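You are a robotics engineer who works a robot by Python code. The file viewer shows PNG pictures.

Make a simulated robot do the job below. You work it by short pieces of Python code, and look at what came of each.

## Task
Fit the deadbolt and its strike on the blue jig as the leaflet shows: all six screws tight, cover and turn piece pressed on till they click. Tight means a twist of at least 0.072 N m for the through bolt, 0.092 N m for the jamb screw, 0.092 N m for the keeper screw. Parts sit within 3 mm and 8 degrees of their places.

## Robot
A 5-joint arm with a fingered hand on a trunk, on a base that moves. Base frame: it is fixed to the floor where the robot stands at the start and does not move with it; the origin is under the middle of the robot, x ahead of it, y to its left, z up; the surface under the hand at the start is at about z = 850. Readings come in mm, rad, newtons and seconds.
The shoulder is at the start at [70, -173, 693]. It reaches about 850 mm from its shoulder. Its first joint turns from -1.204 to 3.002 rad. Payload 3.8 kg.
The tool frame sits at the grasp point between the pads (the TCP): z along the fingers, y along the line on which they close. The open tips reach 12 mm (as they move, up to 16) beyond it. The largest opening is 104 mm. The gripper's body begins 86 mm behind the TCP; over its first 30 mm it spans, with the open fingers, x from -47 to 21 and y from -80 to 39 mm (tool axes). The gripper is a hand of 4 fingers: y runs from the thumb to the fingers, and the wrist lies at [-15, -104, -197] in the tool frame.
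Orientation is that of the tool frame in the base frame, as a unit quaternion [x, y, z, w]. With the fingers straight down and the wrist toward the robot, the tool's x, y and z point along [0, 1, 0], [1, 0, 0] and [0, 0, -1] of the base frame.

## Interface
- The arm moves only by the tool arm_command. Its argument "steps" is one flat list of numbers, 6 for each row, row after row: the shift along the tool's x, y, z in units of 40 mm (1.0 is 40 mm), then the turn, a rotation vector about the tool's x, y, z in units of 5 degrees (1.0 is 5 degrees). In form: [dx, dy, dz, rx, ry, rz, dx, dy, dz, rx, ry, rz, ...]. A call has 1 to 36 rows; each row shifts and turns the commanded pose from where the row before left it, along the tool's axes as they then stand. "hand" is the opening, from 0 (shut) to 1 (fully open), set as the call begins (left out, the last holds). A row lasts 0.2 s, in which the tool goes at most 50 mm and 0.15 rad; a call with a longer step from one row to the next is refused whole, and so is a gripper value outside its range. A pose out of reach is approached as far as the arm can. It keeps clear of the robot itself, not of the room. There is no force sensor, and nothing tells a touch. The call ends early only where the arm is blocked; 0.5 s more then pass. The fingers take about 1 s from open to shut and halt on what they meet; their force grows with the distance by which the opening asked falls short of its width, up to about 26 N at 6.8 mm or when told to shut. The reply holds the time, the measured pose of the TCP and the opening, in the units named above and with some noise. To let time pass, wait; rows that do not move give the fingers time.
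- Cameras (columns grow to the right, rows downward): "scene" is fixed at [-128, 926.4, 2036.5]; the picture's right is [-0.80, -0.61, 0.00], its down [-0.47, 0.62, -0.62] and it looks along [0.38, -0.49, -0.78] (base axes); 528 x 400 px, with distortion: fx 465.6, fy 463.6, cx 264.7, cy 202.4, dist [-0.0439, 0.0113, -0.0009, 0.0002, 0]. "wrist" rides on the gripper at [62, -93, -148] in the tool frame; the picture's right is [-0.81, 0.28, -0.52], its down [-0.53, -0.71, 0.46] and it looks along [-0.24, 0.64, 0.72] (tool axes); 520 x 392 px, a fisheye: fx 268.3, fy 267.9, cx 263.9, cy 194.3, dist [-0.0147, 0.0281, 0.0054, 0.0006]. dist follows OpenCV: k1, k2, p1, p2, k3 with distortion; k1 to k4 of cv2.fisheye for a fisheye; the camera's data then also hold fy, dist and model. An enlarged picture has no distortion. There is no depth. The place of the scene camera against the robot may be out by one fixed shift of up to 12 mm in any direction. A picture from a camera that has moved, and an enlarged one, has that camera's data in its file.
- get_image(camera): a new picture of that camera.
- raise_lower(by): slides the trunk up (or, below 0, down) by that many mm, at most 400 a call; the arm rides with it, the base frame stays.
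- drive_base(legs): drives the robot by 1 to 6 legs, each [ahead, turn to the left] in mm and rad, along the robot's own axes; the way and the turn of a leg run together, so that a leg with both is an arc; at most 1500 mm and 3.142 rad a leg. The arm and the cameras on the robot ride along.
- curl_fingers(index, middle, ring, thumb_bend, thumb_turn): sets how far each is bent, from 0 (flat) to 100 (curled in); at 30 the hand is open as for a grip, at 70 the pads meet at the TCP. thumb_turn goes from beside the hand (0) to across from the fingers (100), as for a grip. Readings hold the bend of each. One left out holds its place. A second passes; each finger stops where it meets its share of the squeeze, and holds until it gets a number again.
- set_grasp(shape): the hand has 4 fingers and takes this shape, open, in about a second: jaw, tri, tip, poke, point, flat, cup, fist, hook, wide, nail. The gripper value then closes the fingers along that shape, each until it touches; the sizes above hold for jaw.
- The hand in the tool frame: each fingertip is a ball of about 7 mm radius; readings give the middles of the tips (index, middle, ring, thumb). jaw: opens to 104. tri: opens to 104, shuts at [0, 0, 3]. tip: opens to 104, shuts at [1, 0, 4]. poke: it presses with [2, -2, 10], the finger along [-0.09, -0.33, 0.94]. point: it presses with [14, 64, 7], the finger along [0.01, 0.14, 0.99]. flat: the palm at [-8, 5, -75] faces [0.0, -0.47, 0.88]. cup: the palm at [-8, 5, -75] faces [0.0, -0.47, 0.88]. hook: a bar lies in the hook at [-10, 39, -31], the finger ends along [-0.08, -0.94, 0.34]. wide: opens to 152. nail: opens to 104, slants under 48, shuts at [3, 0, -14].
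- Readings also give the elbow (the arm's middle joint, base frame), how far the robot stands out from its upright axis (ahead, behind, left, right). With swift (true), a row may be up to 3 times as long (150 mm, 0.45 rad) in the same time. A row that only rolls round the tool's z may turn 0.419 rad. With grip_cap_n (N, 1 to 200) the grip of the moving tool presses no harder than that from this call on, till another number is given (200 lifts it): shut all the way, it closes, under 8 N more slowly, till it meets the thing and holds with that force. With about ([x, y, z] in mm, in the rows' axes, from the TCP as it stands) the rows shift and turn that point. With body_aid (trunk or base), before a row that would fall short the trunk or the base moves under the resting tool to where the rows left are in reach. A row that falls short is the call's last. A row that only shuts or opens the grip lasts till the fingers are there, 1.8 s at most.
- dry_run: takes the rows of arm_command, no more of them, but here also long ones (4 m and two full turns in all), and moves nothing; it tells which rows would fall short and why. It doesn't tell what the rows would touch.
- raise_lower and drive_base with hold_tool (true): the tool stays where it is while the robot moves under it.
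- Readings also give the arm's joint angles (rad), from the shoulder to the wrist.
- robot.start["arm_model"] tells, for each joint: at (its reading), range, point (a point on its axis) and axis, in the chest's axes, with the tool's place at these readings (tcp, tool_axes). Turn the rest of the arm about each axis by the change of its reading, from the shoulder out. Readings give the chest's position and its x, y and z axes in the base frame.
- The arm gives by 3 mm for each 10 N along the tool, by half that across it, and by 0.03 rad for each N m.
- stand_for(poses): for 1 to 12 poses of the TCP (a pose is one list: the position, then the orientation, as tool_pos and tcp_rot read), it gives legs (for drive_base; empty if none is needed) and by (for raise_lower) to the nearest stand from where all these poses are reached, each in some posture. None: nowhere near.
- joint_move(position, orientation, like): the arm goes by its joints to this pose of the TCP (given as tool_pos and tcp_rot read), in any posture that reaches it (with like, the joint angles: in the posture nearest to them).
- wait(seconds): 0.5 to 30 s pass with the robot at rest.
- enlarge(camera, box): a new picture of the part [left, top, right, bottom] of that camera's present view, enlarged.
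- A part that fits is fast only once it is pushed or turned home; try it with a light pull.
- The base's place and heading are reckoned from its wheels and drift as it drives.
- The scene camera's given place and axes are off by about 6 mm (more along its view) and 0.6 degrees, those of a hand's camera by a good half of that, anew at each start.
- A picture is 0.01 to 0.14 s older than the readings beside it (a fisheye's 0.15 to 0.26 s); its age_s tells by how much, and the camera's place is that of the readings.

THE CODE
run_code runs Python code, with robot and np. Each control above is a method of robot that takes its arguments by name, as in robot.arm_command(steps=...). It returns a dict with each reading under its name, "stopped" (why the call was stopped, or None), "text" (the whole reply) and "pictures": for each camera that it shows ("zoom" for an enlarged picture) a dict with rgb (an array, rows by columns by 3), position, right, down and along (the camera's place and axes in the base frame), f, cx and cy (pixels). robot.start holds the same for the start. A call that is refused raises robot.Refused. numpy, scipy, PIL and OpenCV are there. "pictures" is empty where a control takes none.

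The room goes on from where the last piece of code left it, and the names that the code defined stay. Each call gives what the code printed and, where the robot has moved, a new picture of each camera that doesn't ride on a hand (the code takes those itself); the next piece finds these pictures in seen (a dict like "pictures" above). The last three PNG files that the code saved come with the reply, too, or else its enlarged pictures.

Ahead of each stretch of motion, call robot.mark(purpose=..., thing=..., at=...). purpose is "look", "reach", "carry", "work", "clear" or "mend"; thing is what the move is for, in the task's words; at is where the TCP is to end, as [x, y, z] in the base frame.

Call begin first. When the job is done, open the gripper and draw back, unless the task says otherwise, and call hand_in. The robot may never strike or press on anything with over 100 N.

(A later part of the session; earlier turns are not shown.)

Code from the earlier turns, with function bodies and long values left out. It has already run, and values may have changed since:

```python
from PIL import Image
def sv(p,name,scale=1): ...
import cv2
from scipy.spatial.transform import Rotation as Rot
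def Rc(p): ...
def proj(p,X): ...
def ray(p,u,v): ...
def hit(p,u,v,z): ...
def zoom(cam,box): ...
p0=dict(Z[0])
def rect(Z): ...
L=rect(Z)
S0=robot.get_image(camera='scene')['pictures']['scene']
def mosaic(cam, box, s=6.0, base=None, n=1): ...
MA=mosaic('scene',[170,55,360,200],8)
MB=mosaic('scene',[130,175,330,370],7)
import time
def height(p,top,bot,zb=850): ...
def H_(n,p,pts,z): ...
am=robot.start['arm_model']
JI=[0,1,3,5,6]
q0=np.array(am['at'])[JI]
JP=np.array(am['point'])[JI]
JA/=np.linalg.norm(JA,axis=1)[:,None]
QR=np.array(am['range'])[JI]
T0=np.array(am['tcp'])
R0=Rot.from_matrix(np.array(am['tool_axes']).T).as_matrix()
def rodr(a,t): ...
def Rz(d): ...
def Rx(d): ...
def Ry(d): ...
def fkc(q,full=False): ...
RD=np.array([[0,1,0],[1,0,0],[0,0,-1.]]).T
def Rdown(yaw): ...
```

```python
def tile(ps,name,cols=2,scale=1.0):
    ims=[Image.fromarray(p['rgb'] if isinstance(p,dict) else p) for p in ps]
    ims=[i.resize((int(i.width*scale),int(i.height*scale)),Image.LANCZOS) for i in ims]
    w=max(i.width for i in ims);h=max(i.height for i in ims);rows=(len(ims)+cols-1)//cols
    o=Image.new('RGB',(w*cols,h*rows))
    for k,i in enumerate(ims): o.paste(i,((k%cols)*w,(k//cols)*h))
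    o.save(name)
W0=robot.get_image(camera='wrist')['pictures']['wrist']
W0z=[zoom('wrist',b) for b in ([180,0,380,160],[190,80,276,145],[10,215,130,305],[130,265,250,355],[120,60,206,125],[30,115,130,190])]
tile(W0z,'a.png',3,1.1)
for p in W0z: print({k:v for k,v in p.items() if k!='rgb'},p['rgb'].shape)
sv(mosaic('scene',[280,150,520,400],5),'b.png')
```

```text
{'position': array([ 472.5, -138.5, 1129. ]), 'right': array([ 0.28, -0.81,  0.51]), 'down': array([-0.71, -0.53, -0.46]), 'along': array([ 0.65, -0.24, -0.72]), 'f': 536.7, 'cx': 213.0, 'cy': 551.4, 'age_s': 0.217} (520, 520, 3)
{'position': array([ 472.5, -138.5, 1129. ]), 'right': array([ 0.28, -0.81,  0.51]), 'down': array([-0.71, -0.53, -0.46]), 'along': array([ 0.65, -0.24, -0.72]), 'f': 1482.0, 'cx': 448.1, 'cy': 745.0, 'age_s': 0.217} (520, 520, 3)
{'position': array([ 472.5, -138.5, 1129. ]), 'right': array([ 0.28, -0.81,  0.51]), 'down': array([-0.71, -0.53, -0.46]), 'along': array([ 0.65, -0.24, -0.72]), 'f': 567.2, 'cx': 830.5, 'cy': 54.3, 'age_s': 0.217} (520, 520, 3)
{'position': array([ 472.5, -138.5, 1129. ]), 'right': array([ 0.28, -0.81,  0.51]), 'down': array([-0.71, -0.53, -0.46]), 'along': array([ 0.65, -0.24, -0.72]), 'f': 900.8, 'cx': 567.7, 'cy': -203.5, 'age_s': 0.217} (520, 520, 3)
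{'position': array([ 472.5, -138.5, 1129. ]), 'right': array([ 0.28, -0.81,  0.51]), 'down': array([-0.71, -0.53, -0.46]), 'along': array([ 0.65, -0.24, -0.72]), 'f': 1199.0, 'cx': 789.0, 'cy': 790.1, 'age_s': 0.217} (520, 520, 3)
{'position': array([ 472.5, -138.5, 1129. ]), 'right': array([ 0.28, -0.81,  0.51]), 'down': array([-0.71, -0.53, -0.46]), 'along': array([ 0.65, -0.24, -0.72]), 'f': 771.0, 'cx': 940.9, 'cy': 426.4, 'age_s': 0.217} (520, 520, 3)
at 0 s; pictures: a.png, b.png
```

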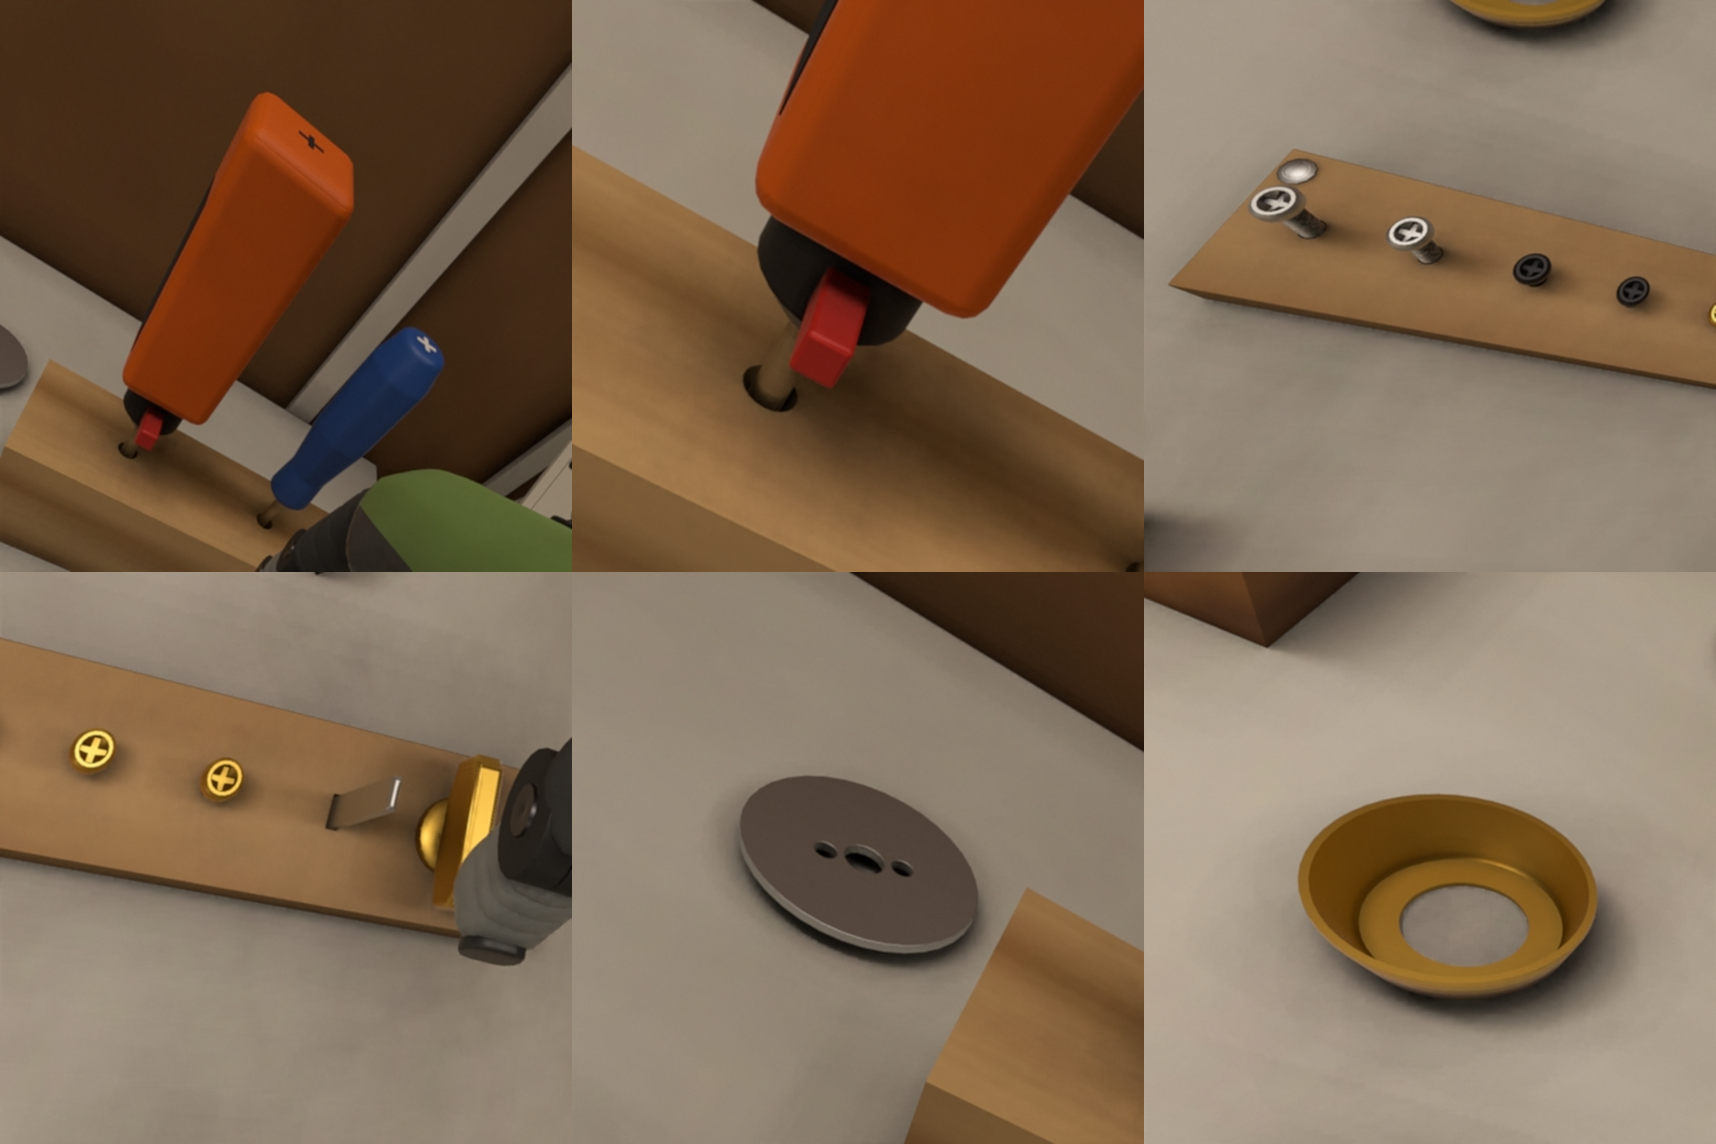

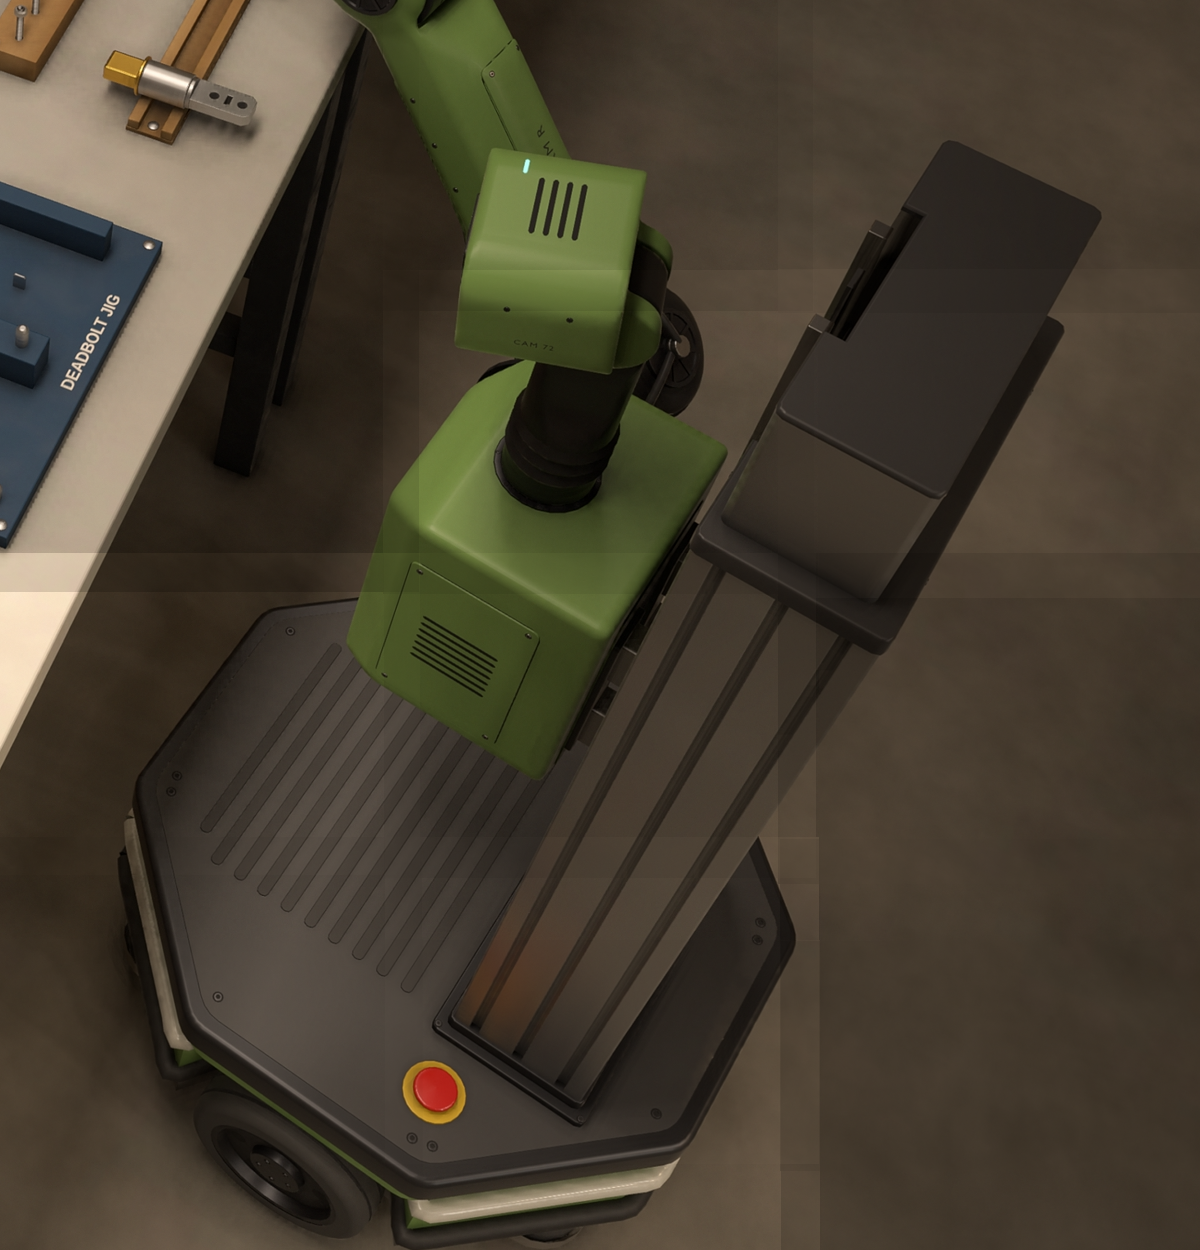

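```python
print('leg',hit(S0,280+235/5,150+470/5,0),hit(S0,280+280/5,150+402/5,0))
print('leaflet corners',hit(p0,433,181,852),hit(p0,247,388,852))
r=robot.get_image(camera='wrist'); print(r.keys(), r['text'])
def rows_from(poses,start):
    p,R=start; out=[]
    for P,Q in poses:
        out+=list(R.T@(P-p)/40)+list(np.degrees(Rot.from_matrix(R.T@Q).as_rotvec())/5); p,R=P,Q
    return [float(x) for x in out]
def jpath(qa,qb,n): return [fkc(qa+(qb-qa)*t) for t in np.linspace(0,1,n+1)[1:]]
for dq in ([-0.1,0.3,0.1,0.3,0.5],[0,0.0,0.3,0.3,-1.0],[0,-0.3,0.0,0.1,0.0]):
    print(robot.dry_run(steps=rows_from(jpath(q0,q0+np.array(dq),10),fkc(q0)))['text'])
for a in (0.1,0.2,0.4,0.6,1,2):
    print(a*5,robot.dry_run(steps=[0,0,0,0,0,a])['text'].split('\n')[0])
for a in (0.2,0.5,1):
    print(a*40,robot.dry_run(steps=[a,0,0,0,0,0])['text'].split('\n')[0])
```

```text
leg [ 422.45 -334.96   -0.  ] [ 431.01 -437.49    0.  ]
leaflet corners [544.93 315.86 852.  ] [513.67 731.67 852.  ]
dict_keys(['stopped', 'text', 'taken', 'pictures']) taken
every row is in reach
fingertips at the last pose, as now bent (base frame): [[670.0, -413.0, 993.0], [663.0, -425.0, 984.0], [653.0, -438.0, 978.0], [577.0, -344.0, 976.0]]
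every row is in reach
fingertips at the last pose, as now bent (base frame): [[623.0, -203.0, 1120.0], [629.0, -212.0, 1133.0], [631.0, -219.0, 1149.0], [539.0, -282.0, 1101.0]]
every row is in reach
fingertips at the last pose, as now bent (base frame): [[625.0, -9.0, 981.0], [630.0, -25.0, 983.0], [633.0, -40.0, 991.0], [513.0, -42.0, 974.0]]
0.5 every row is in reach
1.0 every row is in reach
2.0 every row is in reach
3.0 every row is in reach
5 would fall short: row 1 (row 1: joint 4 at its end (1 is at the shoulder); short by 1.0 mm and 0.07 rad; no clear posture reaches the last pose from here; with body_aid the robot looks for a place from which the rows are in reach)
10 would fall short: row 1 (row 1: joint 4 at its end (1 is at the shoulder); short by 1.0 mm and 0.157 rad; the last pose is in reach with the trunk moved by 500.0 mm; with body_aid the robot looks for a place from which the rows are in reach)
8.0 every row is in reach
20.0 every row is in reach
40 every row is in reach
at 0 s; pictures: scene
```

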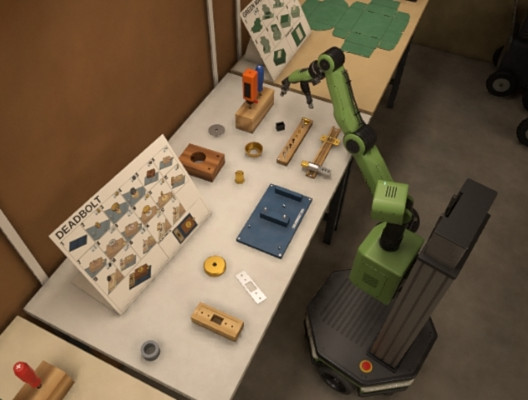

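```python
from scipy.optimize import least_squares, brentq, minimize
SH=np.array([70,-169.5,0.1]); WT=np.array([-15,-104.42,-197.19]); AT=np.array([0,0.6018,0.7986])
AT=R0.T@JA[4]
U0=np.array([29.63,0,-339.48]); F0=np.array([-29.63,0,-283.49])
L1=np.linalg.norm(U0);L2=np.linalg.norm(F0)
ny=np.array([0,-1.,0]); nx=np.array([-1.,0,0])
_,Rq0=fkc(np.zeros(5))
def ikc(P,R,branch=0):
    # chest frame; position of wrist exact; returns q, residual (rad), elbow
    Wv=P+R@WT-SH; d=np.linalg.norm(Wv)
    c=(d*d-L1*L1-L2*L2)/(2*L1*L2)
    if abs(c)>1: return None
    off=np.arccos(U0@F0/L1/L2)
    q4=np.arccos(c)+off
    w0=U0+rodr(ny,q4)@F0      # (x,0,z)
    s=-Wv[1]/(-w0[2]) if abs(w0[2])>1e-6 else 9
    if abs(s)>1: return None
    q2=np.arcsin(s)
    if branch: q2=np.pi-q2
    w1=rodr(nx,q2)@w0
    q1=np.arctan2(Wv[2],Wv[0])-np.arctan2(w1[2],w1[0]); q1=(q1+np.pi-0.9)%(2*np.pi)-np.pi+0.9
    Ru=rodr(ny,q1)@rodr(nx,q2); Rf=Ru@rodr(ny,q4)
    a=Rf.T@(R@AT); res=np.arcsin(a[1]); q6=np.arctan2(a[0],-a[2])
    M=(Rf@rodr(ny,q6)).T@R@Rq0.T
    q7=-np.arctan2(M[1,0]-M[0,1],M[0,0]+M[1,1])
    return np.array([q1,q2,q4,q6,q7]),res,SH+Ru@U0
qq=q0+np.array([-0.5,0.3,0.6,0.3,0.5]); print(qq,ikc(*fkc(qq)))
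def inlim(q,m=0.03): return np.all(q>QR[:,0]+m) and np.all(q<QR[:,1]-m)
def hsol(P,R,hs=np.arange(560,1487,15.),m=0.03):
    out=[]
    for br in (0,1):
        prev=None
        for h in hs:
            s=ikc(P-np.array([0,0,h]),R,br)
            if s is None: prev=None; continue
            if prev is not None and prev[1]*s[1]<0:
                try:
                    hh=brentq(lambda x: ikc(P-np.array([0,0,x]),R,br)[1],prev[0],h,xtol=0.01)
                    q,res,e=ikc(P-np.array([0,0,hh]),R,br)
                    if inlim(q,m): out.append((hh,q,e+np.array([0,0,hh])))
                except Exception: pass
            prev=(h,s[1])
    return out
yaws=np.arange(-175,181,10)
for y in (100,0,-100,-200,-300,-400,-500,-600,-700):
    s=''
    for x in (100,250,400,550,700):
        ok=[yw for yw in yaws if any(o[2][2]>980 for o in hsol(np.array([x,y,900.]),Rdown(yw),np.arange(560,1488,30.9)))]
        # compress
        seg=[]
        for a in ok:
            if seg and a-seg[-1][1]==10: seg[-1][1]=int(a)
            else: seg.append([int(a),int(a)])
        s+=f' | x{x}:'+','.join(f'{a}..{b}' for a,b in seg)
    print(y,s)
```

```text
[ 1.8   0.37  0.95 -1.71  0.43] (array([ 1.8 ,  0.37,  0.95, -1.71,  0.43]), np.float64(-0.00012933249611811305), array([ 371.21, -292.02,  102.02]))
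100  | x100: | x250: | x400: | x550: | x700:
0  | x100: | x250: | x400:25..25 | x550:25..25 | x700:
-100  | x100:-5..-5 | x250:5..5 | x400: | x550: | x700:
-200  | x100: | x250:65..125 | x400:25..75 | x550: | x700:
-300  | x100: | x250:-5..15,95..105 | x400:-35..125 | x550:-25..-25,15..35 | x700:
-400  | x100:-125..-105 | x250:-135..-135,-105..-55,-15..35 | x400:-165..-165,-75..-45,-25..-25,-5..25,45..95 | x550:-45..-35,-5..45 | x700:
-500  | x100:-95..-95,15..25 | x250:-95..-55,-35..5,25..25 | x400:-155..-145,-115..-65,25..25,45..85 | x550:-65..-55,-15..35 | x700:-35..-35
-600  | x100:-5..25 | x250:-55..-55,-15..-5 | x400:-165..-85,-15..-15,25..65 | x550:-75..-65,-15..5 | x700:
-700  | x100:-65..25 | x250:-35..-35,5..5 | x400:-125..-105,-35..-25,-5..15 | x550:-65..-55 | x700:
at 0 s; pictures: none, as the robot has not moved
```

```python
import matplotlib; matplotlib.use('Agg'); import matplotlib.pyplot as plt
TA=12.0
RT=Rz(TA)
def T2B(X): return np.asarray(X,float)@RT.T
def B2T(X): return np.asarray(X,float)@RT
fig,axs=plt.subplots(2,3,figsize=(18,11))
xs=np.arange(-100,751,15.);hs=np.arange(850,1488,12.)
for ax,(y,z) in zip(axs.flat,[(-400,890),(-400,950),(-490,890),(-590,880),(-690,1030),(-760,870)]):
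    for yw,col in zip([-120,-90,-68,-45,-20,0,20],['k','r','orange','g','c','b','m']):
        G=np.full((len(hs),len(xs)),np.nan)
        for i,h in enumerate(hs):
            for j,x in enumerate(xs):
                s=ikc(np.array([x,y,z-h]),Rdown(yw))
                if s is not None and inlim(s[0]) and s[2][2]+h>960: G[i,j]=s[1]
        if np.isfinite(G).any():
            ax.contour(xs,hs,G,[0],colors=col); ax.contourf(xs,hs,G,[-0.02,0.02],colors=col,alpha=0.15)
        ax.plot([],[],color=col,label=str(yw+90))
    ax.set_title(f'y{y} z{z}');ax.grid();ax.legend()
plt.tight_layout();plt.savefig('a.png',dpi=90);plt.close()
```

```text
Traceback (most recent call last):
  File "code9", line 1, in <module>
    import matplotlib; matplotlib.use('Agg'); import matplotlib.pyplot as plt
    ^^^^^^^^^^^^^^^^^
ModuleNotFoundError: No module named 'matplotlib'
at 0 s; pictures: none, as the robot has not moved
```

```python
TA=12.0
RT=Rz(TA)
def T2B(X): return np.asarray(X,float)@RT.T
def B2T(X): return np.asarray(X,float)@RT
def ikv(P,R):
    # vectorised: P (N,3) chest frame
    Wv=P+R@WT-SH; d=np.linalg.norm(Wv,axis=1)
    with np.errstate(all='ignore'):
        q4=np.arccos((d*d-L1*L1-L2*L2)/(2*L1*L2))+np.arccos(U0@F0/L1/L2)
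        wx=U0[0]+np.cos(q4)*F0[0]-np.sin(q4)*F0[2]; wz=U0[2]+np.sin(q4)*F0[0]+np.cos(q4)*F0[2]
        q2=np.arcsin(Wv[:,1]/wz)
        q1=np.arctan2(Wv[:,2],Wv[:,0])-np.arctan2(wz*np.cos(q2),wx); q1=(q1+np.pi-0.9)%(2*np.pi)-np.pi+0.9
    ok=np.isfinite(q1); q1=np.nan_to_num(q1);q2=np.nan_to_num(q2);q4=np.nan_to_num(q4)
    Ru=Rot.from_rotvec(q1[:,None]*ny)*Rot.from_rotvec(q2[:,None]*nx); Rf=Ru*Rot.from_rotvec(q4[:,None]*ny)
    a=Rf.inv().apply(R@AT); res=np.arcsin(a[:,1]); q6=np.arctan2(a[:,0],-a[:,2])
    M=(Rf*Rot.from_rotvec(q6[:,None]*ny)).inv().as_matrix()@(R@Rq0.T)
    q7=-np.arctan2(M[:,1,0]-M[:,0,1],M[:,0,0]+M[:,1,1])
    q=np.stack([q1,q2,q4,q6,q7],1)
    ok&=np.all((q>QR[:,0]+0.03)&(q<QR[:,1]-0.03),1)
    return q,res,SH+Ru.apply(U0),ok
def reachmap(y,z,yaws=[-120,-90,-68,-45,-20,0,20],Rf=Rdown):
    xs=np.arange(-100,751,1.5);hs=np.arange(1487,800,-1.5); X,Hh=np.meshgrid(xs,hs)
    im=np.full(X.shape+(3,),255,np.uint8)
    for x in range(-100,751,100): im[:,int((x+100)/1.5)]=220; cv2.putText(im,str(x),(int((x+100)/1.5),im.shape[0]-4),0,0.4,(0,0,0))
    for h in range(900,1487,100): im[int((1487-h)/1.5)]=220; cv2.putText(im,str(h),(0,int((1487-h)/1.5)),0,0.4,(0,0,0))
    cols=[(0,0,0),(255,0,0),(255,150,0),(0,170,0),(0,200,200),(0,0,255),(220,0,220)]
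    for k,(yw,c) in enumerate(zip(yaws,cols)):
        q,res,e,ok=ikv(np.stack([X.ravel(),np.full(X.size,y),z-Hh.ravel()],1),Rf(yw))
        m=(ok&(abs(res)<0.008)&(e[:,2]+Hh.ravel()>960)).reshape(X.shape); im[m]=c
        cv2.putText(im,str(yw+90),(520,40+15*k),0,0.45,c)
    cv2.putText(im,f'y{y} z{z}',(400,15),0,0.5,(0,0,0))
    return im
tile([reachmap(*a) for a in [(-400,890),(-400,950),(-490,890),(-590,880),(-690,1030),(-760,870)]],'a.png',3)
```

```text
at 0 s; pictures: a.png
```

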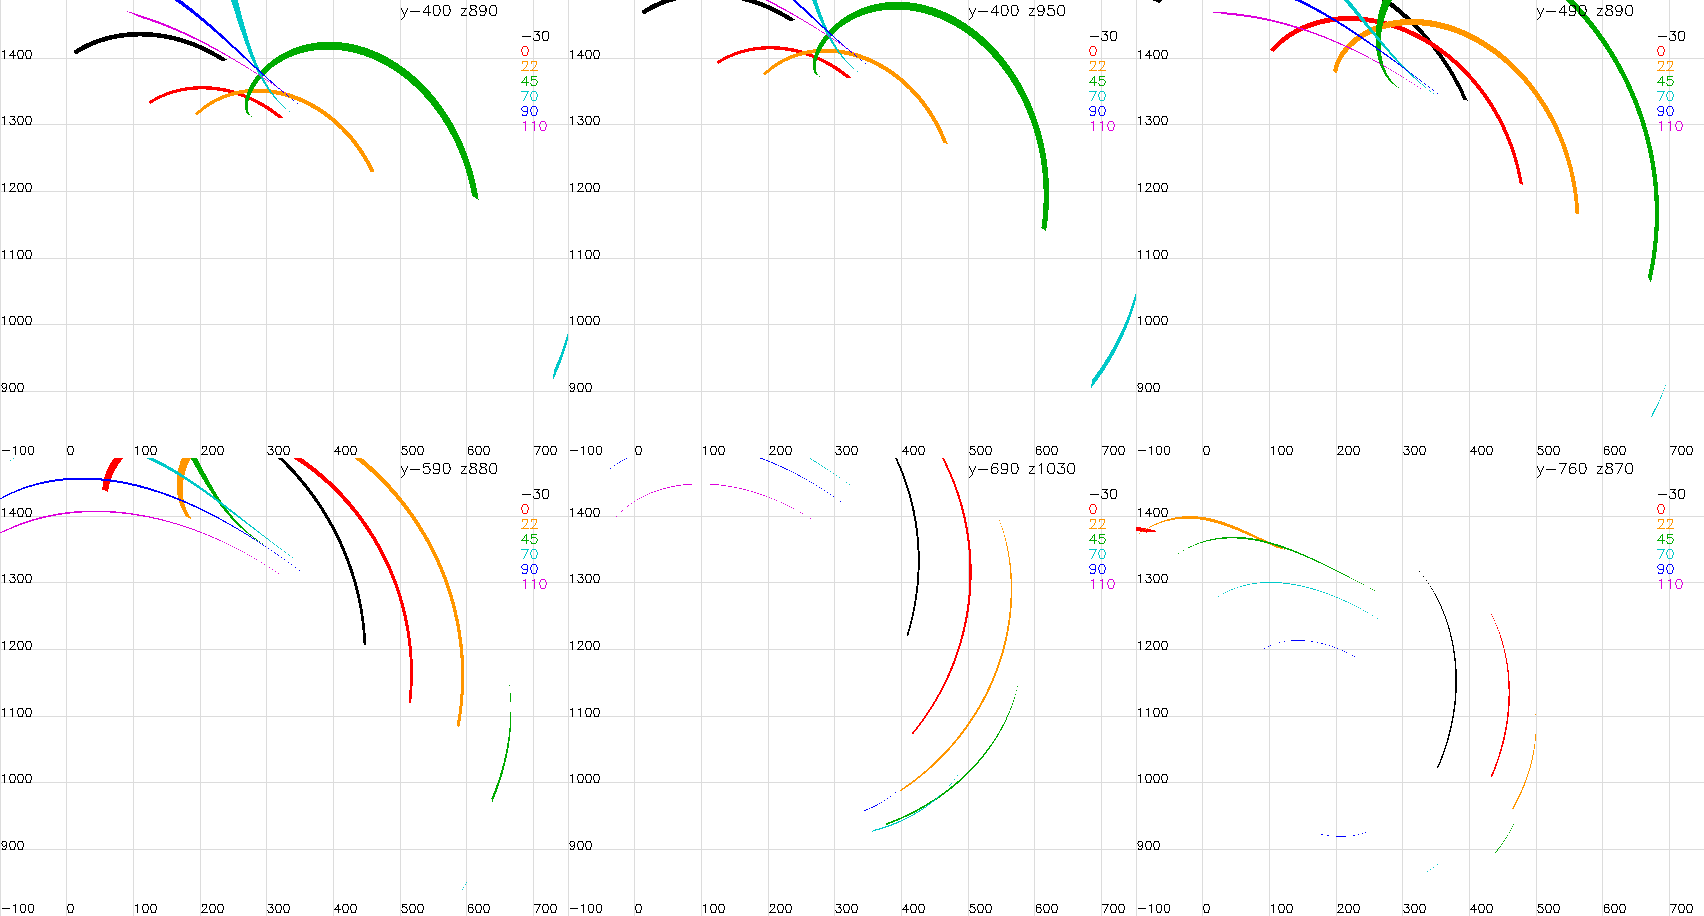

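```python
import re
for i in range(5):
    r=robot.wait(seconds=0.5); w=robot.get_image(camera='wrist')['pictures']['wrist']
    print(r['tool_pos'],r['tcp_rot'],r['joint angles'],r['robot x, y, heading'],r['chest position'],r['fingertips'][0],w['position'],w['along'].tolist())
def tips_dry(rows):
    t=robot.dry_run(steps=[float(x) for x in rows])['text']; return np.array(eval(t.split('(base frame): ')[1].split('\n')[0]))
for rows in ([0,0,0,0,0,0],[0,0,0,0,0,0],[90,0,0,0,0,0],[-90,0,0,0,0,0],[0,90,0,0,0,0],[0,-90,0,0,0,0]):
    t0=time.time(); print(tips_dry(rows).mean(0),time.time()-t0)
print(robot.dry_run(steps=[0]*6).keys())
```

```text
[564.8, -198.4, 980.2] [0.706, 0.708, 0.002, -0.002] [2.304, 0.07, 0.0, 0.353, 0.0, -2.011, -0.07] [-0.3, -2.2, 0.001] [0.5, -3.2, 693.2] [4.9, 57.6, 3.0] [ 472.5 -138.5 1129. ] [0.6467, -0.2372, -0.7249]
[564.8, -198.4, 980.2] [0.706, 0.708, 0.002, -0.002] [2.304, 0.07, 0.0, 0.353, 0.0, -2.011, -0.07] [-0.3, -2.2, 0.001] [0.5, -3.2, 693.2] [4.9, 57.6, 3.0] [ 472.5 -138.5 1129. ] [0.6468, -0.2372, -0.7248]
[564.8, -198.4, 980.2] [0.706, 0.708, 0.002, -0.002] [2.304, 0.07, 0.0, 0.353, 0.0, -2.011, -0.07] [-0.3, -2.2, 0.001] [0.5, -3.2, 693.2] [4.9, 57.6, 3.0] [ 472.5 -138.5 1129. ] [0.6468, -0.2372, -0.7248]
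[564.8, -198.4, 980.2] [0.706, 0.708, 0.002, -0.002] [2.304, 0.07, 0.0, 0.353, 0.0, -2.011, -0.07] [-0.3, -2.2, 0.001] [0.5, -3.2, 693.2] [4.9, 57.6, 3.0] [ 472.5 -138.5 1129. ] [0.6468, -0.2372, -0.7248]
[564.8, -198.4, 980.2] [0.706, 0.708, 0.002, -0.002] [2.304, 0.07, 0.0, 0.353, 0.0, -2.011, -0.07] [-0.3, -2.2, 0.001] [0.5, -3.2, 693.2] [4.9, 57.6, 3.0] [ 472.5 -138.5 1129. ] [0.6468, -0.2372, -0.7248]
[ 593.5  -207.25  978.75] 0.11733865737915039
[ 593.5  -207.25  978.75] 0.11996221542358398
Traceback (most recent call last):
  File "code11", line 8, in <module>
    t0=time.time(); print(tips_dry(rows).mean(0),time.time()-t0)
                          ~~~~~~~~^^^^^^
  File "code11", line 6, in tips_dry
    t=robot.dry_run(steps=[float(x) for x in rows])['text']; return np.array(eval(t.split('(base frame): ')[1].split('\n')[0]))
      ~~~~~~~~~~~~~^^^^^^^^^^^^^^^^^^^^^^^^^^^^^^^^
Refused: 90.0 is not a number from -37.5 to 37.5
at 3 s; pictures: scene
```

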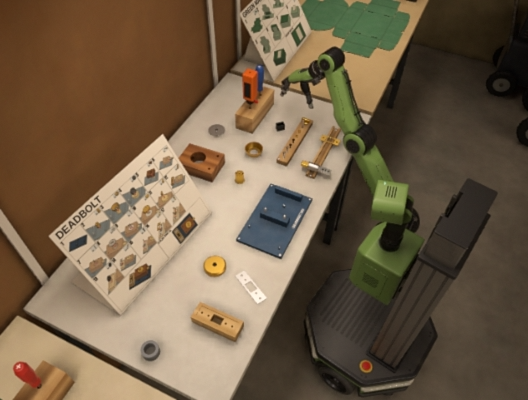

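```python
np.set_printoptions(precision=3,suppress=True,linewidth=170)
def cmd_pose(r):
    t0=time.time()
    A=[];B=[]
    for d in ([1,0,0],[-1,0,0],[0,1,0],[0,-1,0],[0,0,1],[0,0,-1]):
        d=np.array(d)*37.0
        A.append(d*40);B.append(tips_dry(list(d)+[0,0,0]).mean(0))
    A=np.array(A);B=np.array(B)
    R=Rot.align_vectors(B-B.mean(0),A)[0].as_matrix()
    P=B.mean(0)-R@np.mean(r['fingertips'],0)
    return P,R
t0=time.time();P,R=cmd_pose(r);print(time.time()-t0)
print(P,'\n',R)
Rm=Rot.from_quat(r['tcp_rot']).as_matrix();print(Rm); print(R0)
print(Rm.T@(w['position']-r['tool_pos']), (Rm.T@Rc(w)).T)
```

```text
3.064540386199951
[ 564.551 -198.508  981.062] 
 [[-0.004  1.     0.   ]
 [ 1.     0.004  0.005]
 [ 0.005  0.    -1.   ]]
[[-0.003  1.    -0.   ]
 [ 1.     0.003  0.006]
 [ 0.006  0.    -1.   ]]
[[-0.004  1.     0.   ]
 [ 1.     0.004  0.005]
 [ 0.005  0.    -1.   ]]
[  61.002  -92.129 -148.458] [[-0.809  0.276 -0.519]
 [-0.535 -0.712  0.455]
 [-0.243  0.646  0.723]]
at 3 s; pictures: scene
```

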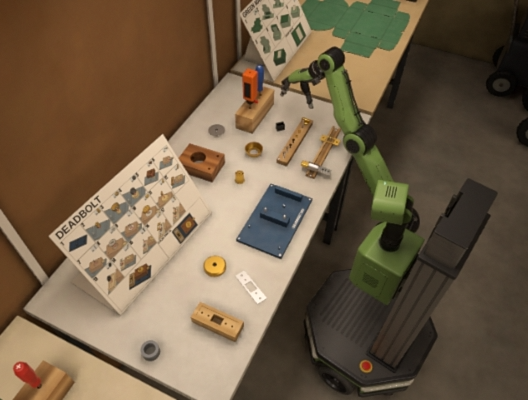

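```python
from scipy.ndimage import map_coordinates, gaussian_filter
import pickle
# Work in the table frame T (x=v away from the robot, y=w left). Cameras are converted to it.
CAL=dict(s=np.zeros(6),w=np.zeros(6),D=np.zeros(3))   # scene corr., hand-eye corr., odometry drift (x,y,deg)
def Dmat(D=None):
    D=CAL['D'] if D is None else D
    return Rz(D[2])@RT.T, np.array([D[0],D[1],0])     # odometry frame -> T
def camT(p,cal=None,D=None):
    cal=cal or CAL; o=dict(p); raw=p.get('raw') or dict(pos=np.array(p['position']),R=Rot.from_matrix(Rc(p)).as_matrix()); o['raw']=raw
    if p['cam']=='scene':
        R=RT.T@raw['R']@Rot.from_rotvec(np.radians(cal['s'][3:])).as_matrix(); pos=RT.T@raw['pos']+cal['s'][:3]
    else:
        A,t=Dmat(D); R=A@raw['R']; pos=A@raw['pos']+t+R@cal['w'][:3]; R=R@Rot.from_rotvec(np.radians(cal['w'][3:])).as_matrix()
    o.update(position=pos,right=R[:,0],down=R[:,1],along=R[:,2]); return o
def full(cam):
    p=robot.get_image(camera=cam)['pictures'][cam]; p['cam']=cam; return camT(p)
def look(cam,X,half=25,base=None,n=1):
    b=base or full(cam); X=np.asarray(X,float); uv=proj(b,X)[0]; d=np.linalg.norm(X-b['position'])
    h=max(half/d*b['f'],10); Wd,Hd=b['rgb'].shape[1],b['rgb'].shape[0]
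    hw=h*(1.32 if cam=='scene' else 1)
    box=[max(uv[0]-hw,0),max(uv[1]-h,0),min(uv[0]+hw,Wd),min(uv[1]+h,Hd)]
    p=zoom(cam,box)
    if n>1: p['rgb']=np.mean([p['rgb']]+[zoom(cam,box)['rgb'] for i in range(n-1)],0).astype(np.uint8)
    p['cam']=cam; return camT(p)
def gain(im,g=None):
    if g is None: g=235/max(np.percentile(im,99.5),30)
    return np.clip((im*g/255.)**0.8*255,0,255).astype(np.uint8)
def ortho(p,C,half=25,px=560,grid=5,marks=(),g=None):
    # view of the horizontal plane through C: up=+v, left=+w
    C=np.asarray(C,float); s=px/(2*half); a=(np.arange(px)-(px-1)/2)/s
    Wg,Vg=np.meshgrid(C[1]-a,C[0]-a)
    uv=proj(p,np.stack([Vg.ravel(),Wg.ravel(),np.full(Vg.size,C[2])],1)).reshape(px,px,2).astype(np.float32)
    im=gain(cv2.remap(p['rgb'],uv[...,0],uv[...,1],cv2.INTER_CUBIC),g).copy()
    if grid:
        ov=im.copy()
        for k in range(int(np.ceil((C[0]-half)/grid)),int((C[0]+half)//grid)+1):
            y=int(round((C[0]-k*grid)*s+(px-1)/2)); cv2.line(ov,(0,y),(px,y),(0,255,255),1); cv2.putText(im,str(k*grid),(0,y-2),0,0.4,(255,255,255),1); cv2.putText(ov,str(k*grid),(0,y-2),0,0.4,(255,255,255),1)
        for k in range(int(np.ceil((C[1]-half)/grid)),int((C[1]+half)//grid)+1):
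            x=int(round((C[1]-k*grid)*s+(px-1)/2)); cv2.line(ov,(x,0),(x,px),(0,255,255),1); cv2.putText(im,str(k*grid),(x+1,px-4),0,0.38,(255,255,255),1); cv2.putText(ov,str(k*grid),(x+1,px-4),0,0.38,(255,255,255),1)
        im=cv2.addWeighted(im,0.75,ov,0.25,0)
    for m in marks:
        for X in np.atleast_2d(m): cv2.circle(im,(int(round(((C[1]-X[1])*s+(px-1)/2)*16)),int(round(((C[0]-X[0])*s+(px-1)/2)*16))),14,(255,0,0),-1,cv2.LINE_AA,4)
    return im
def view(p,C,half=25,px=560,marks=(),g=None,cols=((255,0,0),(0,255,0),(0,200,255),(255,0,255),(255,255,0))):
    # upright virtual camera aimed at C; returns a camera dict with the picture
    C=np.asarray(C,float); z=C-p['position']; d=np.linalg.norm(z); z/=d; x=np.cross(z,[0,0,1.]); x/=np.linalg.norm(x); y=np.cross(z,x)
    f=px/2/half*d; a=(np.arange(px)-(px-1)/2)/f; X,Y=np.meshgrid(a,a)
    uv=proj(p,p['position']+(z+X.reshape(-1,1)*x+Y.reshape(-1,1)*y)*100).reshape(px,px,2).astype(np.float32)
    im=gain(cv2.remap(p['rgb'],uv[...,0],uv[...,1],cv2.INTER_CUBIC),g).copy()
    o=dict(position=p['position'],right=x,down=y,along=z,f=f,cx=(px-1)/2,cy=(px-1)/2,rgb=im)
    for k,m in enumerate(marks):
        for u in proj(o,m):
            if abs(u).max()<5000: cv2.circle(im,(int(round(u[0]*16)),int(round(u[1]*16))),16,cols[k%len(cols)],-1,cv2.LINE_AA,4)
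    return o
def circ(C,r,n=48,a0=0,a1=360,R=np.eye(3)):
    a=np.radians(np.linspace(a0,a1,n,endpoint=False)); return np.asarray(C)+np.stack([r*np.cos(a),r*np.sin(a),0*a],1)@R.T, np.stack([-np.sin(a),np.cos(a),0*a],1)@R.T
def seg(A,B,n=12,m=0.1):
    A=np.asarray(A,float);B=np.asarray(B,float); t=np.linspace(m,1-m,n)[:,None]; return A+(B-A)*t,np.tile((B-A)/np.linalg.norm(B-A),(n,1))
def cat(*L): return np.vstack([l[0] for l in L]),np.vstack([l[1] for l in L])
def rectm(C,a,b,yaw,n=12,sides=(0,1,2,3),R=None):
    R=Rz(yaw) if R is None else R; c=[np.asarray(C)+R@np.array([i*a/2,j*b/2,0]) for i,j in ((1,-1),(1,1),(-1,1),(-1,-1))]
    return cat(*[seg(c[k],c[(k+1)%4],n) for k in sides])   # 0:+x side,1:+y,2:-x,3:-y
def edges(p,X,Tn,rng,sig=1.0):
    key=('g',sig)
    if key not in p: p[key]=gaussian_filter(np.sqrt(p['rgb'].astype(np.float32)+8),(sig,sig,0))
    G=p[key]; uv=proj(p,X); t=proj(p,X+0.05*Tn)-uv; t/=np.linalg.norm(t,axis=1)[:,None]+1e-12; nr=np.stack([t[:,1],-t[:,0]],1)
    sc=p['f']/np.linalg.norm(X.mean(0)-p['position']); k=max(rng*sc,2.0); s=np.linspace(-k,k,41)
    Q=uv[:,None]+s[None,:,None]*nr[:,None]
    def samp(Q): return np.stack([map_coordinates(G[...,c],[Q[...,1],Q[...,0]],order=1,mode='nearest') for c in range(3)],-1)
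    g=np.linalg.norm(samp(Q+0.7*nr[:,None])-samp(Q-0.7*nr[:,None]),axis=-1)
    gw=g*(1-0.35*(s/k)**2); i=np.clip(gw.argmax(1),1,39); j=np.arange(len(X))
    a,b,c=g[j,i-1],g[j,i],g[j,i+1]; d=np.clip(0.5*(a-c)/(a-2*b+c-1e-9),-1,1)
    E=uv+(s[i]+d*(s[1]-s[0]))[:,None]*nr
    ins=(uv[:,0]>3)&(uv[:,1]>3)&(uv[:,0]<G.shape[1]-4)&(uv[:,1]<G.shape[0]-4)
    wt=np.clip(b/(np.median(b)+1e-9),0,1)*ins*(b>=a)*(b>=c)
    return E,nr,wt,sc
def fit(model,x0,views,rngs=(2.5,1.5,0.8,0.5),prior=None,verbose=True):
    x=np.array(x0,float); xi=x.copy()
    for rng in rngs:
        obs=[edges(p,*model(x,p),rng) for p in views]
        def res(x):
            o=[((proj(p,model(x,p)[0])-E)*nr).sum(1)*wt/sc for p,(E,nr,wt,sc) in zip(views,obs)]
            o.append((x-xi)*(0.002 if prior is None else np.asarray(prior)))
            return np.concatenate(o)
        s=least_squares(res,x,loss='cauchy',f_scale=max(rng/5,0.1)); x=s.x
    if verbose: print('fit',x.round(2),'med',np.median(abs(s.fun)).round(3))
    return x
def fitc(p,C,r,rngs=(2.5,1.5,0.8,0.5),free_r=True,a=(0,360),verbose=False):
    x=fit(lambda x,p:circ([x[0],x[1],C[2]],x[2] if free_r else r,48,*a),[C[0],C[1],r],[p],rngs,verbose=verbose)
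    return np.array([x[0],x[1],C[2]]),x[2]
def tri(*rays):
    A=np.zeros((3,3));b=np.zeros(3)
    for o,d in rays: d=d/np.linalg.norm(d);M=np.eye(3)-np.outer(d,d);A+=M;b+=M@o
    X=np.linalg.solve(A,b); return X,[np.linalg.norm(np.cross(X-o,d/np.linalg.norm(d))) for o,d in rays]
for m in (MA,MB): m['cam']='scene'
W0['cam']='wrist'
for p in W0z: p['cam']='wrist'
MAt,MBt=camT(MA),camT(MB); W0t=camT(W0)
# features picked by eye: (scene mosaic px, wrist picture px at 2x)
pairs={'tb1':((912,777),(45,476)),'tb2':((939,735),(99,502)),'k1':((963,714),(161,535)),'k2':((988,674),(218,557)),'b1':((1012,642),(275,579)),'b2':((1036,604),(332,598)),'tail':((1066,514),(414,611)),
'rackscr':((870,826),(52,458)),'plate':((372,595),(318,178)),'dh1':((381,805),(89,131)),'dh2':((312,908),(16,104)),'dc':((436,791),(99,153)),'dc2':((155,702),(199,63)),'dcb':((441,859),(99,200)),
'st1':((659,512),(332,253)),'st1b':((659,627),(308,322)),'st2':((520,467),(374,184)),'drv':((639,131),(587,33)),'blue':((714,85),(687,170)),'hole':((640,420),(436,250)),'col':((671,775),(155,327)),'keep':((1227,658),(333,779))}
for k,(a,b) in pairs.items():
    X,e=tri((MAt['position'],ray(MAt,*a)),(W0t['position'],ray(W0t,b[0]/2-0.25,b[1]/2-0.25))); print(k,X.round(1),np.round(e,1))
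```

```text
tb1 [ 486.2 -127.4  878.9] [6.8 6.8]
tb2 [ 486.1 -156.6  878.3] [6.8 6.8]
k1 [ 486.4 -187.   864.1] [7.3 7.3]
k2 [ 486.9 -216.5  862.9] [7.3 7.3]
b1 [ 487.2 -246.3  857.3] [7.3 7.3]
b2 [ 487.5 -276.5  855.4] [7.6 7.6]
tail [ 488.3 -312.1  881.3] [8.1 8.1]
rackscr [ 500.6 -115.7  853. ] [6.5 6.5]
plate [ 784.9 -166.5  836.5] [1.5 1.5]
dh1 [689.5 -12.2 879.2] [3.5 3.5]
dh2 [685.9  53.7 880.3] [3.7 3.7]
dc [674.5 -32.1 877.4] [2.2 2.2]
dc2 [811.9 -25.9 878.3] [2.6 2.6]
dcb [673.6 -30.8 835.6] [3.2 3.2]
st1 [ 656.2 -213.9  897.6] [2.1 2.1]
st1b [ 657.5 -214.6  825.1] [2.8 2.8]
st2 [ 729.2 -215.4  897.7] [0.6 0.6]
drv [ 689.7 -269.1 1063.9] [4. 4.]
blue [ 695.7 -357.5 1030.4] [5.4 5.4]
hole [ 696.1 -272.   895.4] [0.4 0.4]
col [ 604.8 -124.1  831.2] [4.7 4.7]
keep [ 397.1 -292.6  849.6] [9.3 9.3]
at 3 s; pictures: none, as the robot has not moved
```

```python
Ptool=np.array(r['tool_pos']); 
tipsT=[B2T(Ptool+R0@np.array(t)) for t in r['fingertips']]
names=list(pairs)
X0=np.array([tri((MAt['position'],ray(MAt,*a)),(W0t['position'],ray(W0t,b[0]/2-0.25,b[1]/2-0.25)))[0] for a,b in pairs.values()])
jigc=[(983,58),(1278,162),(1058,577),(742,451)]
def resid(x,pr=False):
    cal=dict(s=x[:6],w=x[6:12],D=np.zeros(3)); zt=x[12]; X=x[13:].reshape(-1,3); a=camT(MA,cal);b=camT(MB,cal);w=camT(W0,cal); Xn=dict(zip(names,X))
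    o=[(proj(a,X)-np.array([v[0] for v in pairs.values()])).ravel()/1.5,(proj(w,X)-(np.array([v[1] for v in pairs.values()])/2-0.25)).ravel()/0.6]
    o+=[x[:3]/9,x[3:6]/0.45,x[6:9]/2,x[9:12]/0.25,[(zt-850)/3]]
    o+=[[(Xn[k][2]-zt)/0.5 for k in('dcb','st1b','col')]]
    o+=[[(Xn[k][2]-Xn[j][2])/0.3 for k,j in(('dh1','dh2'),('dh1','dc'),('dc','dc2'),('st1','st2'),('st1','hole'),('tb1','tb2'),('k1','k2'),('b1','b2'))]]
    o+=[(Xn['dc']-Xn['dcb'])[:2]/0.3,(Xn['st1']-Xn['st1b'])[:2]/0.3]
    o+=[(proj(a,[tipsT[3],tipsT[0]])-np.array([(1127,408),(897,311)])).ravel()/4]
    J=np.array([hit(b,*q,zt+12) for q in jigc]); n=np.linalg.norm
    o+=[[(n(J[0]-J[1])-n(J[2]-J[3]))/0.6,(n(J[0]-J[3])-n(J[2]-J[1]))/0.6,(n(J[0]-J[2])-n(J[1]-J[3]))/0.6]]
    if pr:
        for v in o: print(np.round(v,1))
        print(J,n(J[0]-J[1]),n(J[0]-J[3]))
        for k in names: print(k,Xn[k].round(1))
    return np.concatenate(o)
s=least_squares(resid,np.r_[np.zeros(12),850,X0.ravel()],loss='soft_l1'); print(s.x[:13]); resid(s.x,True)
print(np.sqrt(np.diag(np.linalg.inv(s.jac.T@s.jac)))[:13])
CAL['s']=s.x[:6].copy();CAL['w']=s.x[6:12].copy()
```

```text
[ -5.29   -2.677  -8.553   0.475   0.382   0.002   0.414  -0.683  -0.659   0.101   0.003   0.129 847.829]
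[ 0.1 -0.2 -0.1  0.2  0.4  0.1  0.   0.1 -0.2  0.1 -0.  -0.1  0.7  0.1 -0.2 -0.1  0.1  0.3  0.1  0.5  0.1 -0.  -0.9 -0.9  0.3  0.9 -0.2 -0.3 -0.7  0.5  0.7 -1.   0.3
 -0.  -0.   0.1 -0.   0.2 -0.6 -0.4  0.1 -0.2 -0.   0. ]
[-0.1 -0.1  0.1  0.1  0.  -0.3  0.  -0.   0.   0.2 -0.1  0.   0.  -0.5 -0.1  0.2  0.3 -0.3  0.5 -0.  -0.  -0.2 -2.7  0.4  1.1 -0.8  0.1  1.9  0.5 -0.4 -0.9  0.4  0.1
 -0.5  0.1 -0.   0.2 -0.  -0.4  1.2 -0.2 -0.1  0.   0. ]
[-0.6 -0.3 -1. ]
[1.1 0.8 0. ]
[ 0.2 -0.3 -0.3]
[0.4 0.  0.5]
[-0.7]
[ 0.2 -0.2 -0.2]
[ 0.1  0.1 -0.   0.1 -0.1 -0.1 -0.   0. ]
[-0.1 -0.2]
[-0.4 -0.1]
[-0.5 -0.2  0.5  0.3]
[ 1.8 -0.8 -1.2]
[[472.31   -9.168 859.829]
 [321.754  -9.246 859.829]
 [323.227 241.226 859.829]
 [472.705 240.855 859.829]] 150.55594608564084 250.0238876772843
tb1 [ 478.1 -133.2  891.6]
tb2 [ 477.8 -161.3  891.6]
k1 [ 477.7 -190.3  879.1]
k2 [ 477.8 -218.3  879.1]
b1 [ 477.8 -246.4  874.8]
b2 [ 477.5 -274.5  874.8]
tail [ 477.4 -306.6  902.8]
rackscr [ 492.1 -121.6  866.1]
plate [ 765.1 -169.6  854.3]
dh1 [676.5 -21.5 890.4]
dh2 [673.9  43.1 890.3]
dc [660.4 -39.8 890.3]
dc2 [795.7 -34.4 890.3]
dcb [660.5 -39.7 847.9]
st1 [ 638.8 -214.7  915.7]
st1b [ 638.9 -214.7  847.8]
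st2 [ 708.9 -216.1  915.7]
drv [ 671.4 -268.7 1073.3]
blue [ 675.1 -350.7 1043.5]
hole [ 674.8 -268.8  915.8]
col [ 592.  -129.4  847.7]
keep [ 390.9 -295.1  858.6]
[7.274 8.229 9.349 0.242 0.25  0.237 1.456 1.482 1.858 0.21  0.211 0.234 2.353]
at 3 s; pictures: none, as the robot has not moved
```

```python
ZT=848.0
S=full('scene');MAt,MBt=camT(MA),camT(MB)
P_cyl=hit(MAt,557,1000,ZT+2);P_key=hit(MBt,1077,224.5,860);P_col=hit(MAt,671,775,ZT);P_ring=hit(MBt,137,1250,ZT+10)
print(P_cyl,P_key,P_col,P_ring)
pc=look('scene',P_cyl+[0,0,18],40,S,4);pk=look('scene',P_key,40,S,4);pl=look('scene',P_col+[0,0,10],45,S,4);pr=look('scene',P_ring,40,S,4)
tile([view(pc,P_cyl+[0,0,18],32),view(pk,P_key,20),view(pl,P_col+[0,0,10],38),view(pr,P_ring,35),ortho(pc,P_cyl+[0,0,36],20),ortho(pk,P_key,15)],'a.png',3)
```

```text
[576.098  13.944 850.   ] [391.383  64.608 860.   ] [ 591.802 -128.972  848.   ] [511.942 647.16  858.   ]
at 3 s; pictures: a.png
```

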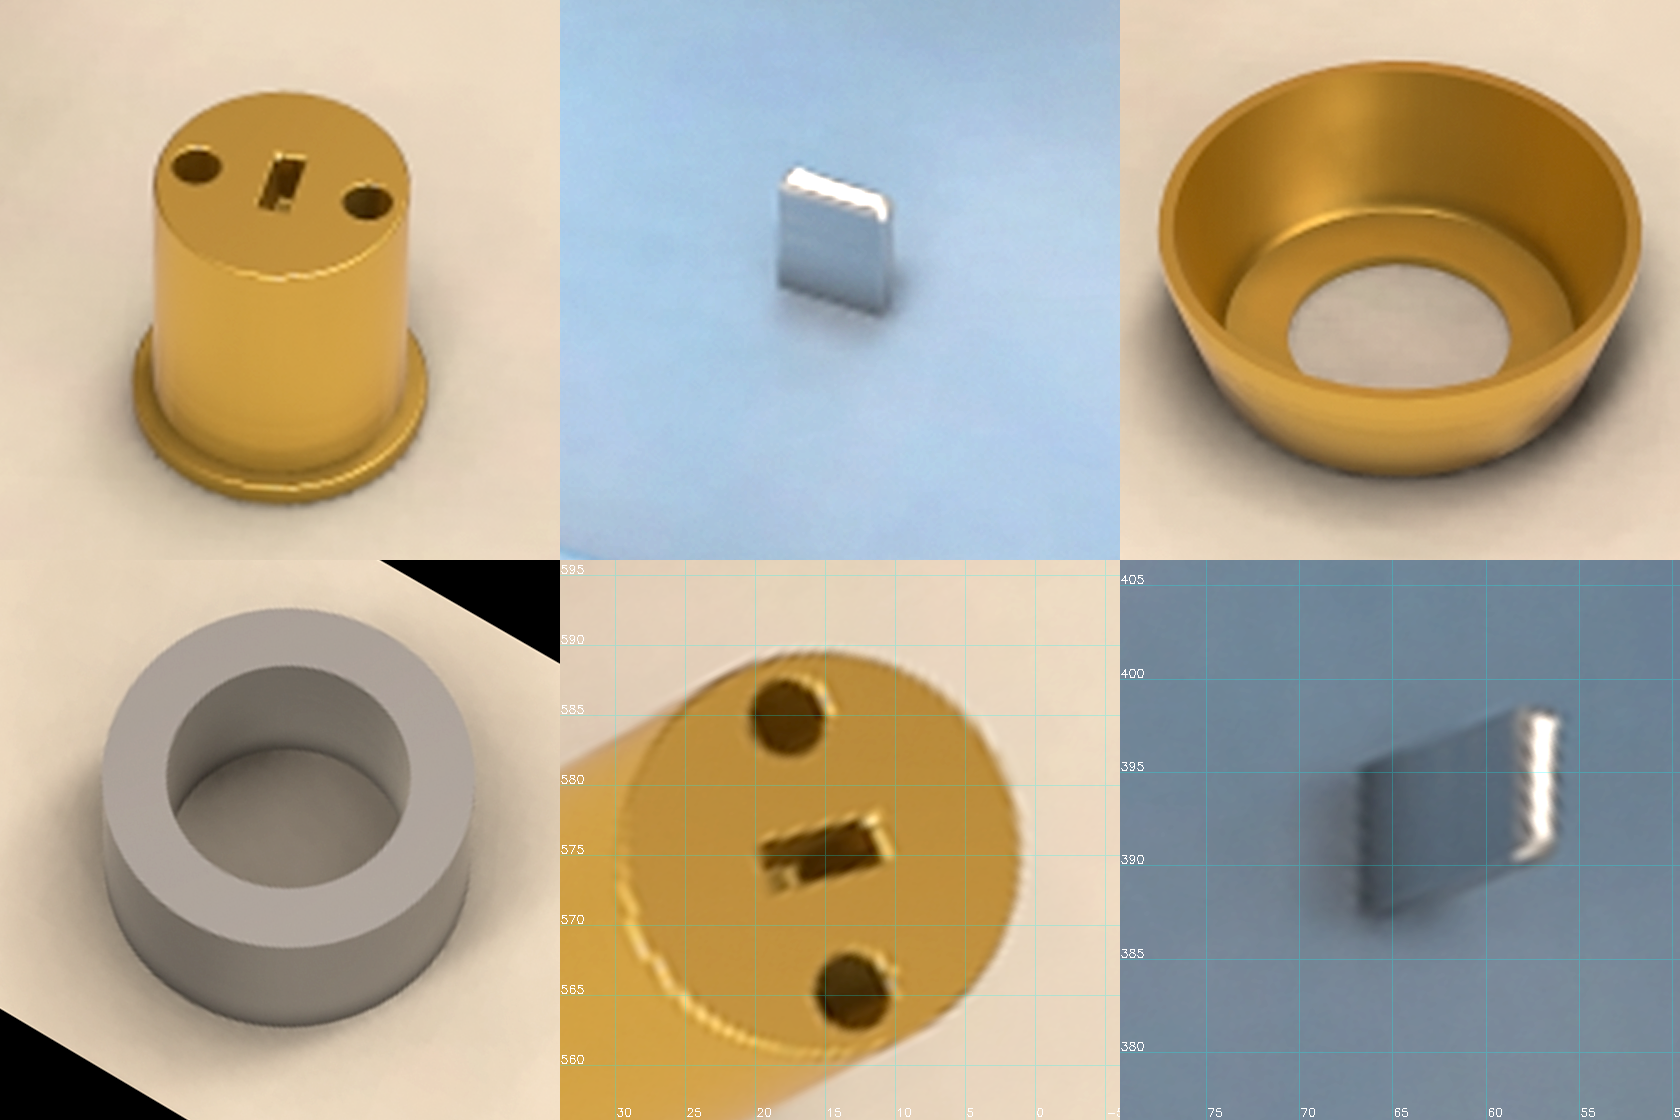

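```python
def azc(p,C): d=p['position']-C; return np.degrees(np.arctan2(d[1],d[0]))
def sil(p,C,r,z0,z1,n=8,r1=None):
    a=np.radians(azc(p,np.asarray(C))); e=np.array([-np.sin(a),np.cos(a),0]); c=np.array([C[0],C[1],0]); r1=r if r1 is None else r1
    return cat(*[seg(c+s*r*e+[0,0,z0],c+s*r1*e+[0,0,z1],n) for s in(1,-1)])
def near(p,C,r,n=24,w=80): a=azc(p,np.asarray(C)); return circ(C,r,n,a-w,a+w)
def far(p,C,r,n=24,w=80): a=azc(p,np.asarray(C))+180; return circ(C,r,n,a-w,a+w)
def mcyl(x,p):
    C=np.array([x[0],x[1],ZT]); T=C+[0,0,x[2]]; e=Rz(x[3])[:,0]*10
    return cat(far(p,T,x[4]),sil(p,C,x[4],ZT+8,ZT+x[2]-2),near(p,C,x[5]),circ(T+e,2.6,16),circ(T-e,2.6,16))
xc=fit(mcyl,[576,14,37,13.5,14.4,16.8],[pc])
def mring(x,p):
    C=np.array([x[0],x[1],ZT]); T=C+[0,0,x[2]]
    return cat(circ(T,x[3]),circ(T,x[4]),near(p,C,x[3]),far(p,C,x[4],16,45))
xr=fit(mring,[511.5,646,25,23,15],[pr],(3,2,1,0.5))
def mcol(x,p):
    C=np.array([x[0],x[1],ZT]); T=C+[0,0,x[2]]
    return cat(circ(T,x[3]),circ(T,x[3]-2),far(p,C+[0,0,0],x[4],16,60),near(p,C,x[5],16,35))
xl=fit(mcol,[591.8,-129,22,32.5,15,25],[pl],(3,2,1,0.5))
jp=[hit(MBt,834,369,860),hit(MBt,1045,522,860),hit(MBt,947,256,880),hit(MBt,1081,307,880)];print(np.array(jp))
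pj=[look('scene',X,40,S,4) for X in jp]
tile([view(pc,P_cyl+[0,0,18],32,marks=[mcyl(xc,pc)[0]]),view(pl,P_col+[0,0,10],38,marks=[mcol(xl,pl)[0]]),view(pr,P_ring,35,marks=[mring(xr,pr)[0]])]+[view(p,X,20) for p,X in zip(pj[1:],jp[1:])],'a.png',3)
for n,t,b in [('rail1',(1098,343),(1097,368)),('rail1b',(908,265),(908,294)),('rail2',(1195,163),(1194,189)),('rail2b',(1012,92),(1012,121))]: print(n,*height(MBt,t,b,860))
```

```text
fit [576.16  13.5   35.51  13.05  14.49  17.16] med 0.001
fit [513.   645.29  24.75  23.12  15.12] med 0.013
fit [ 591.04 -126.96   23.13   33.46   15.16   26.36] med 0.0
[[455.928 184.827 860.   ]
 [339.256 218.527 860.   ]
 [431.01  120.536 880.   ]
 [365.673 121.139 880.   ]]
rail1 [351.166 134.903 860.   ] [351.49 135.02 878.6 ]
rail1b [444.175 133.467 860.   ] [444.114 133.438 881.332]
rail2 [350.902  22.468 860.   ] [351.633  22.701 878.759]
rail2b [443.642  20.87  860.   ] [444.058  21.045 880.834]
at 3 s; pictures: a.png
```

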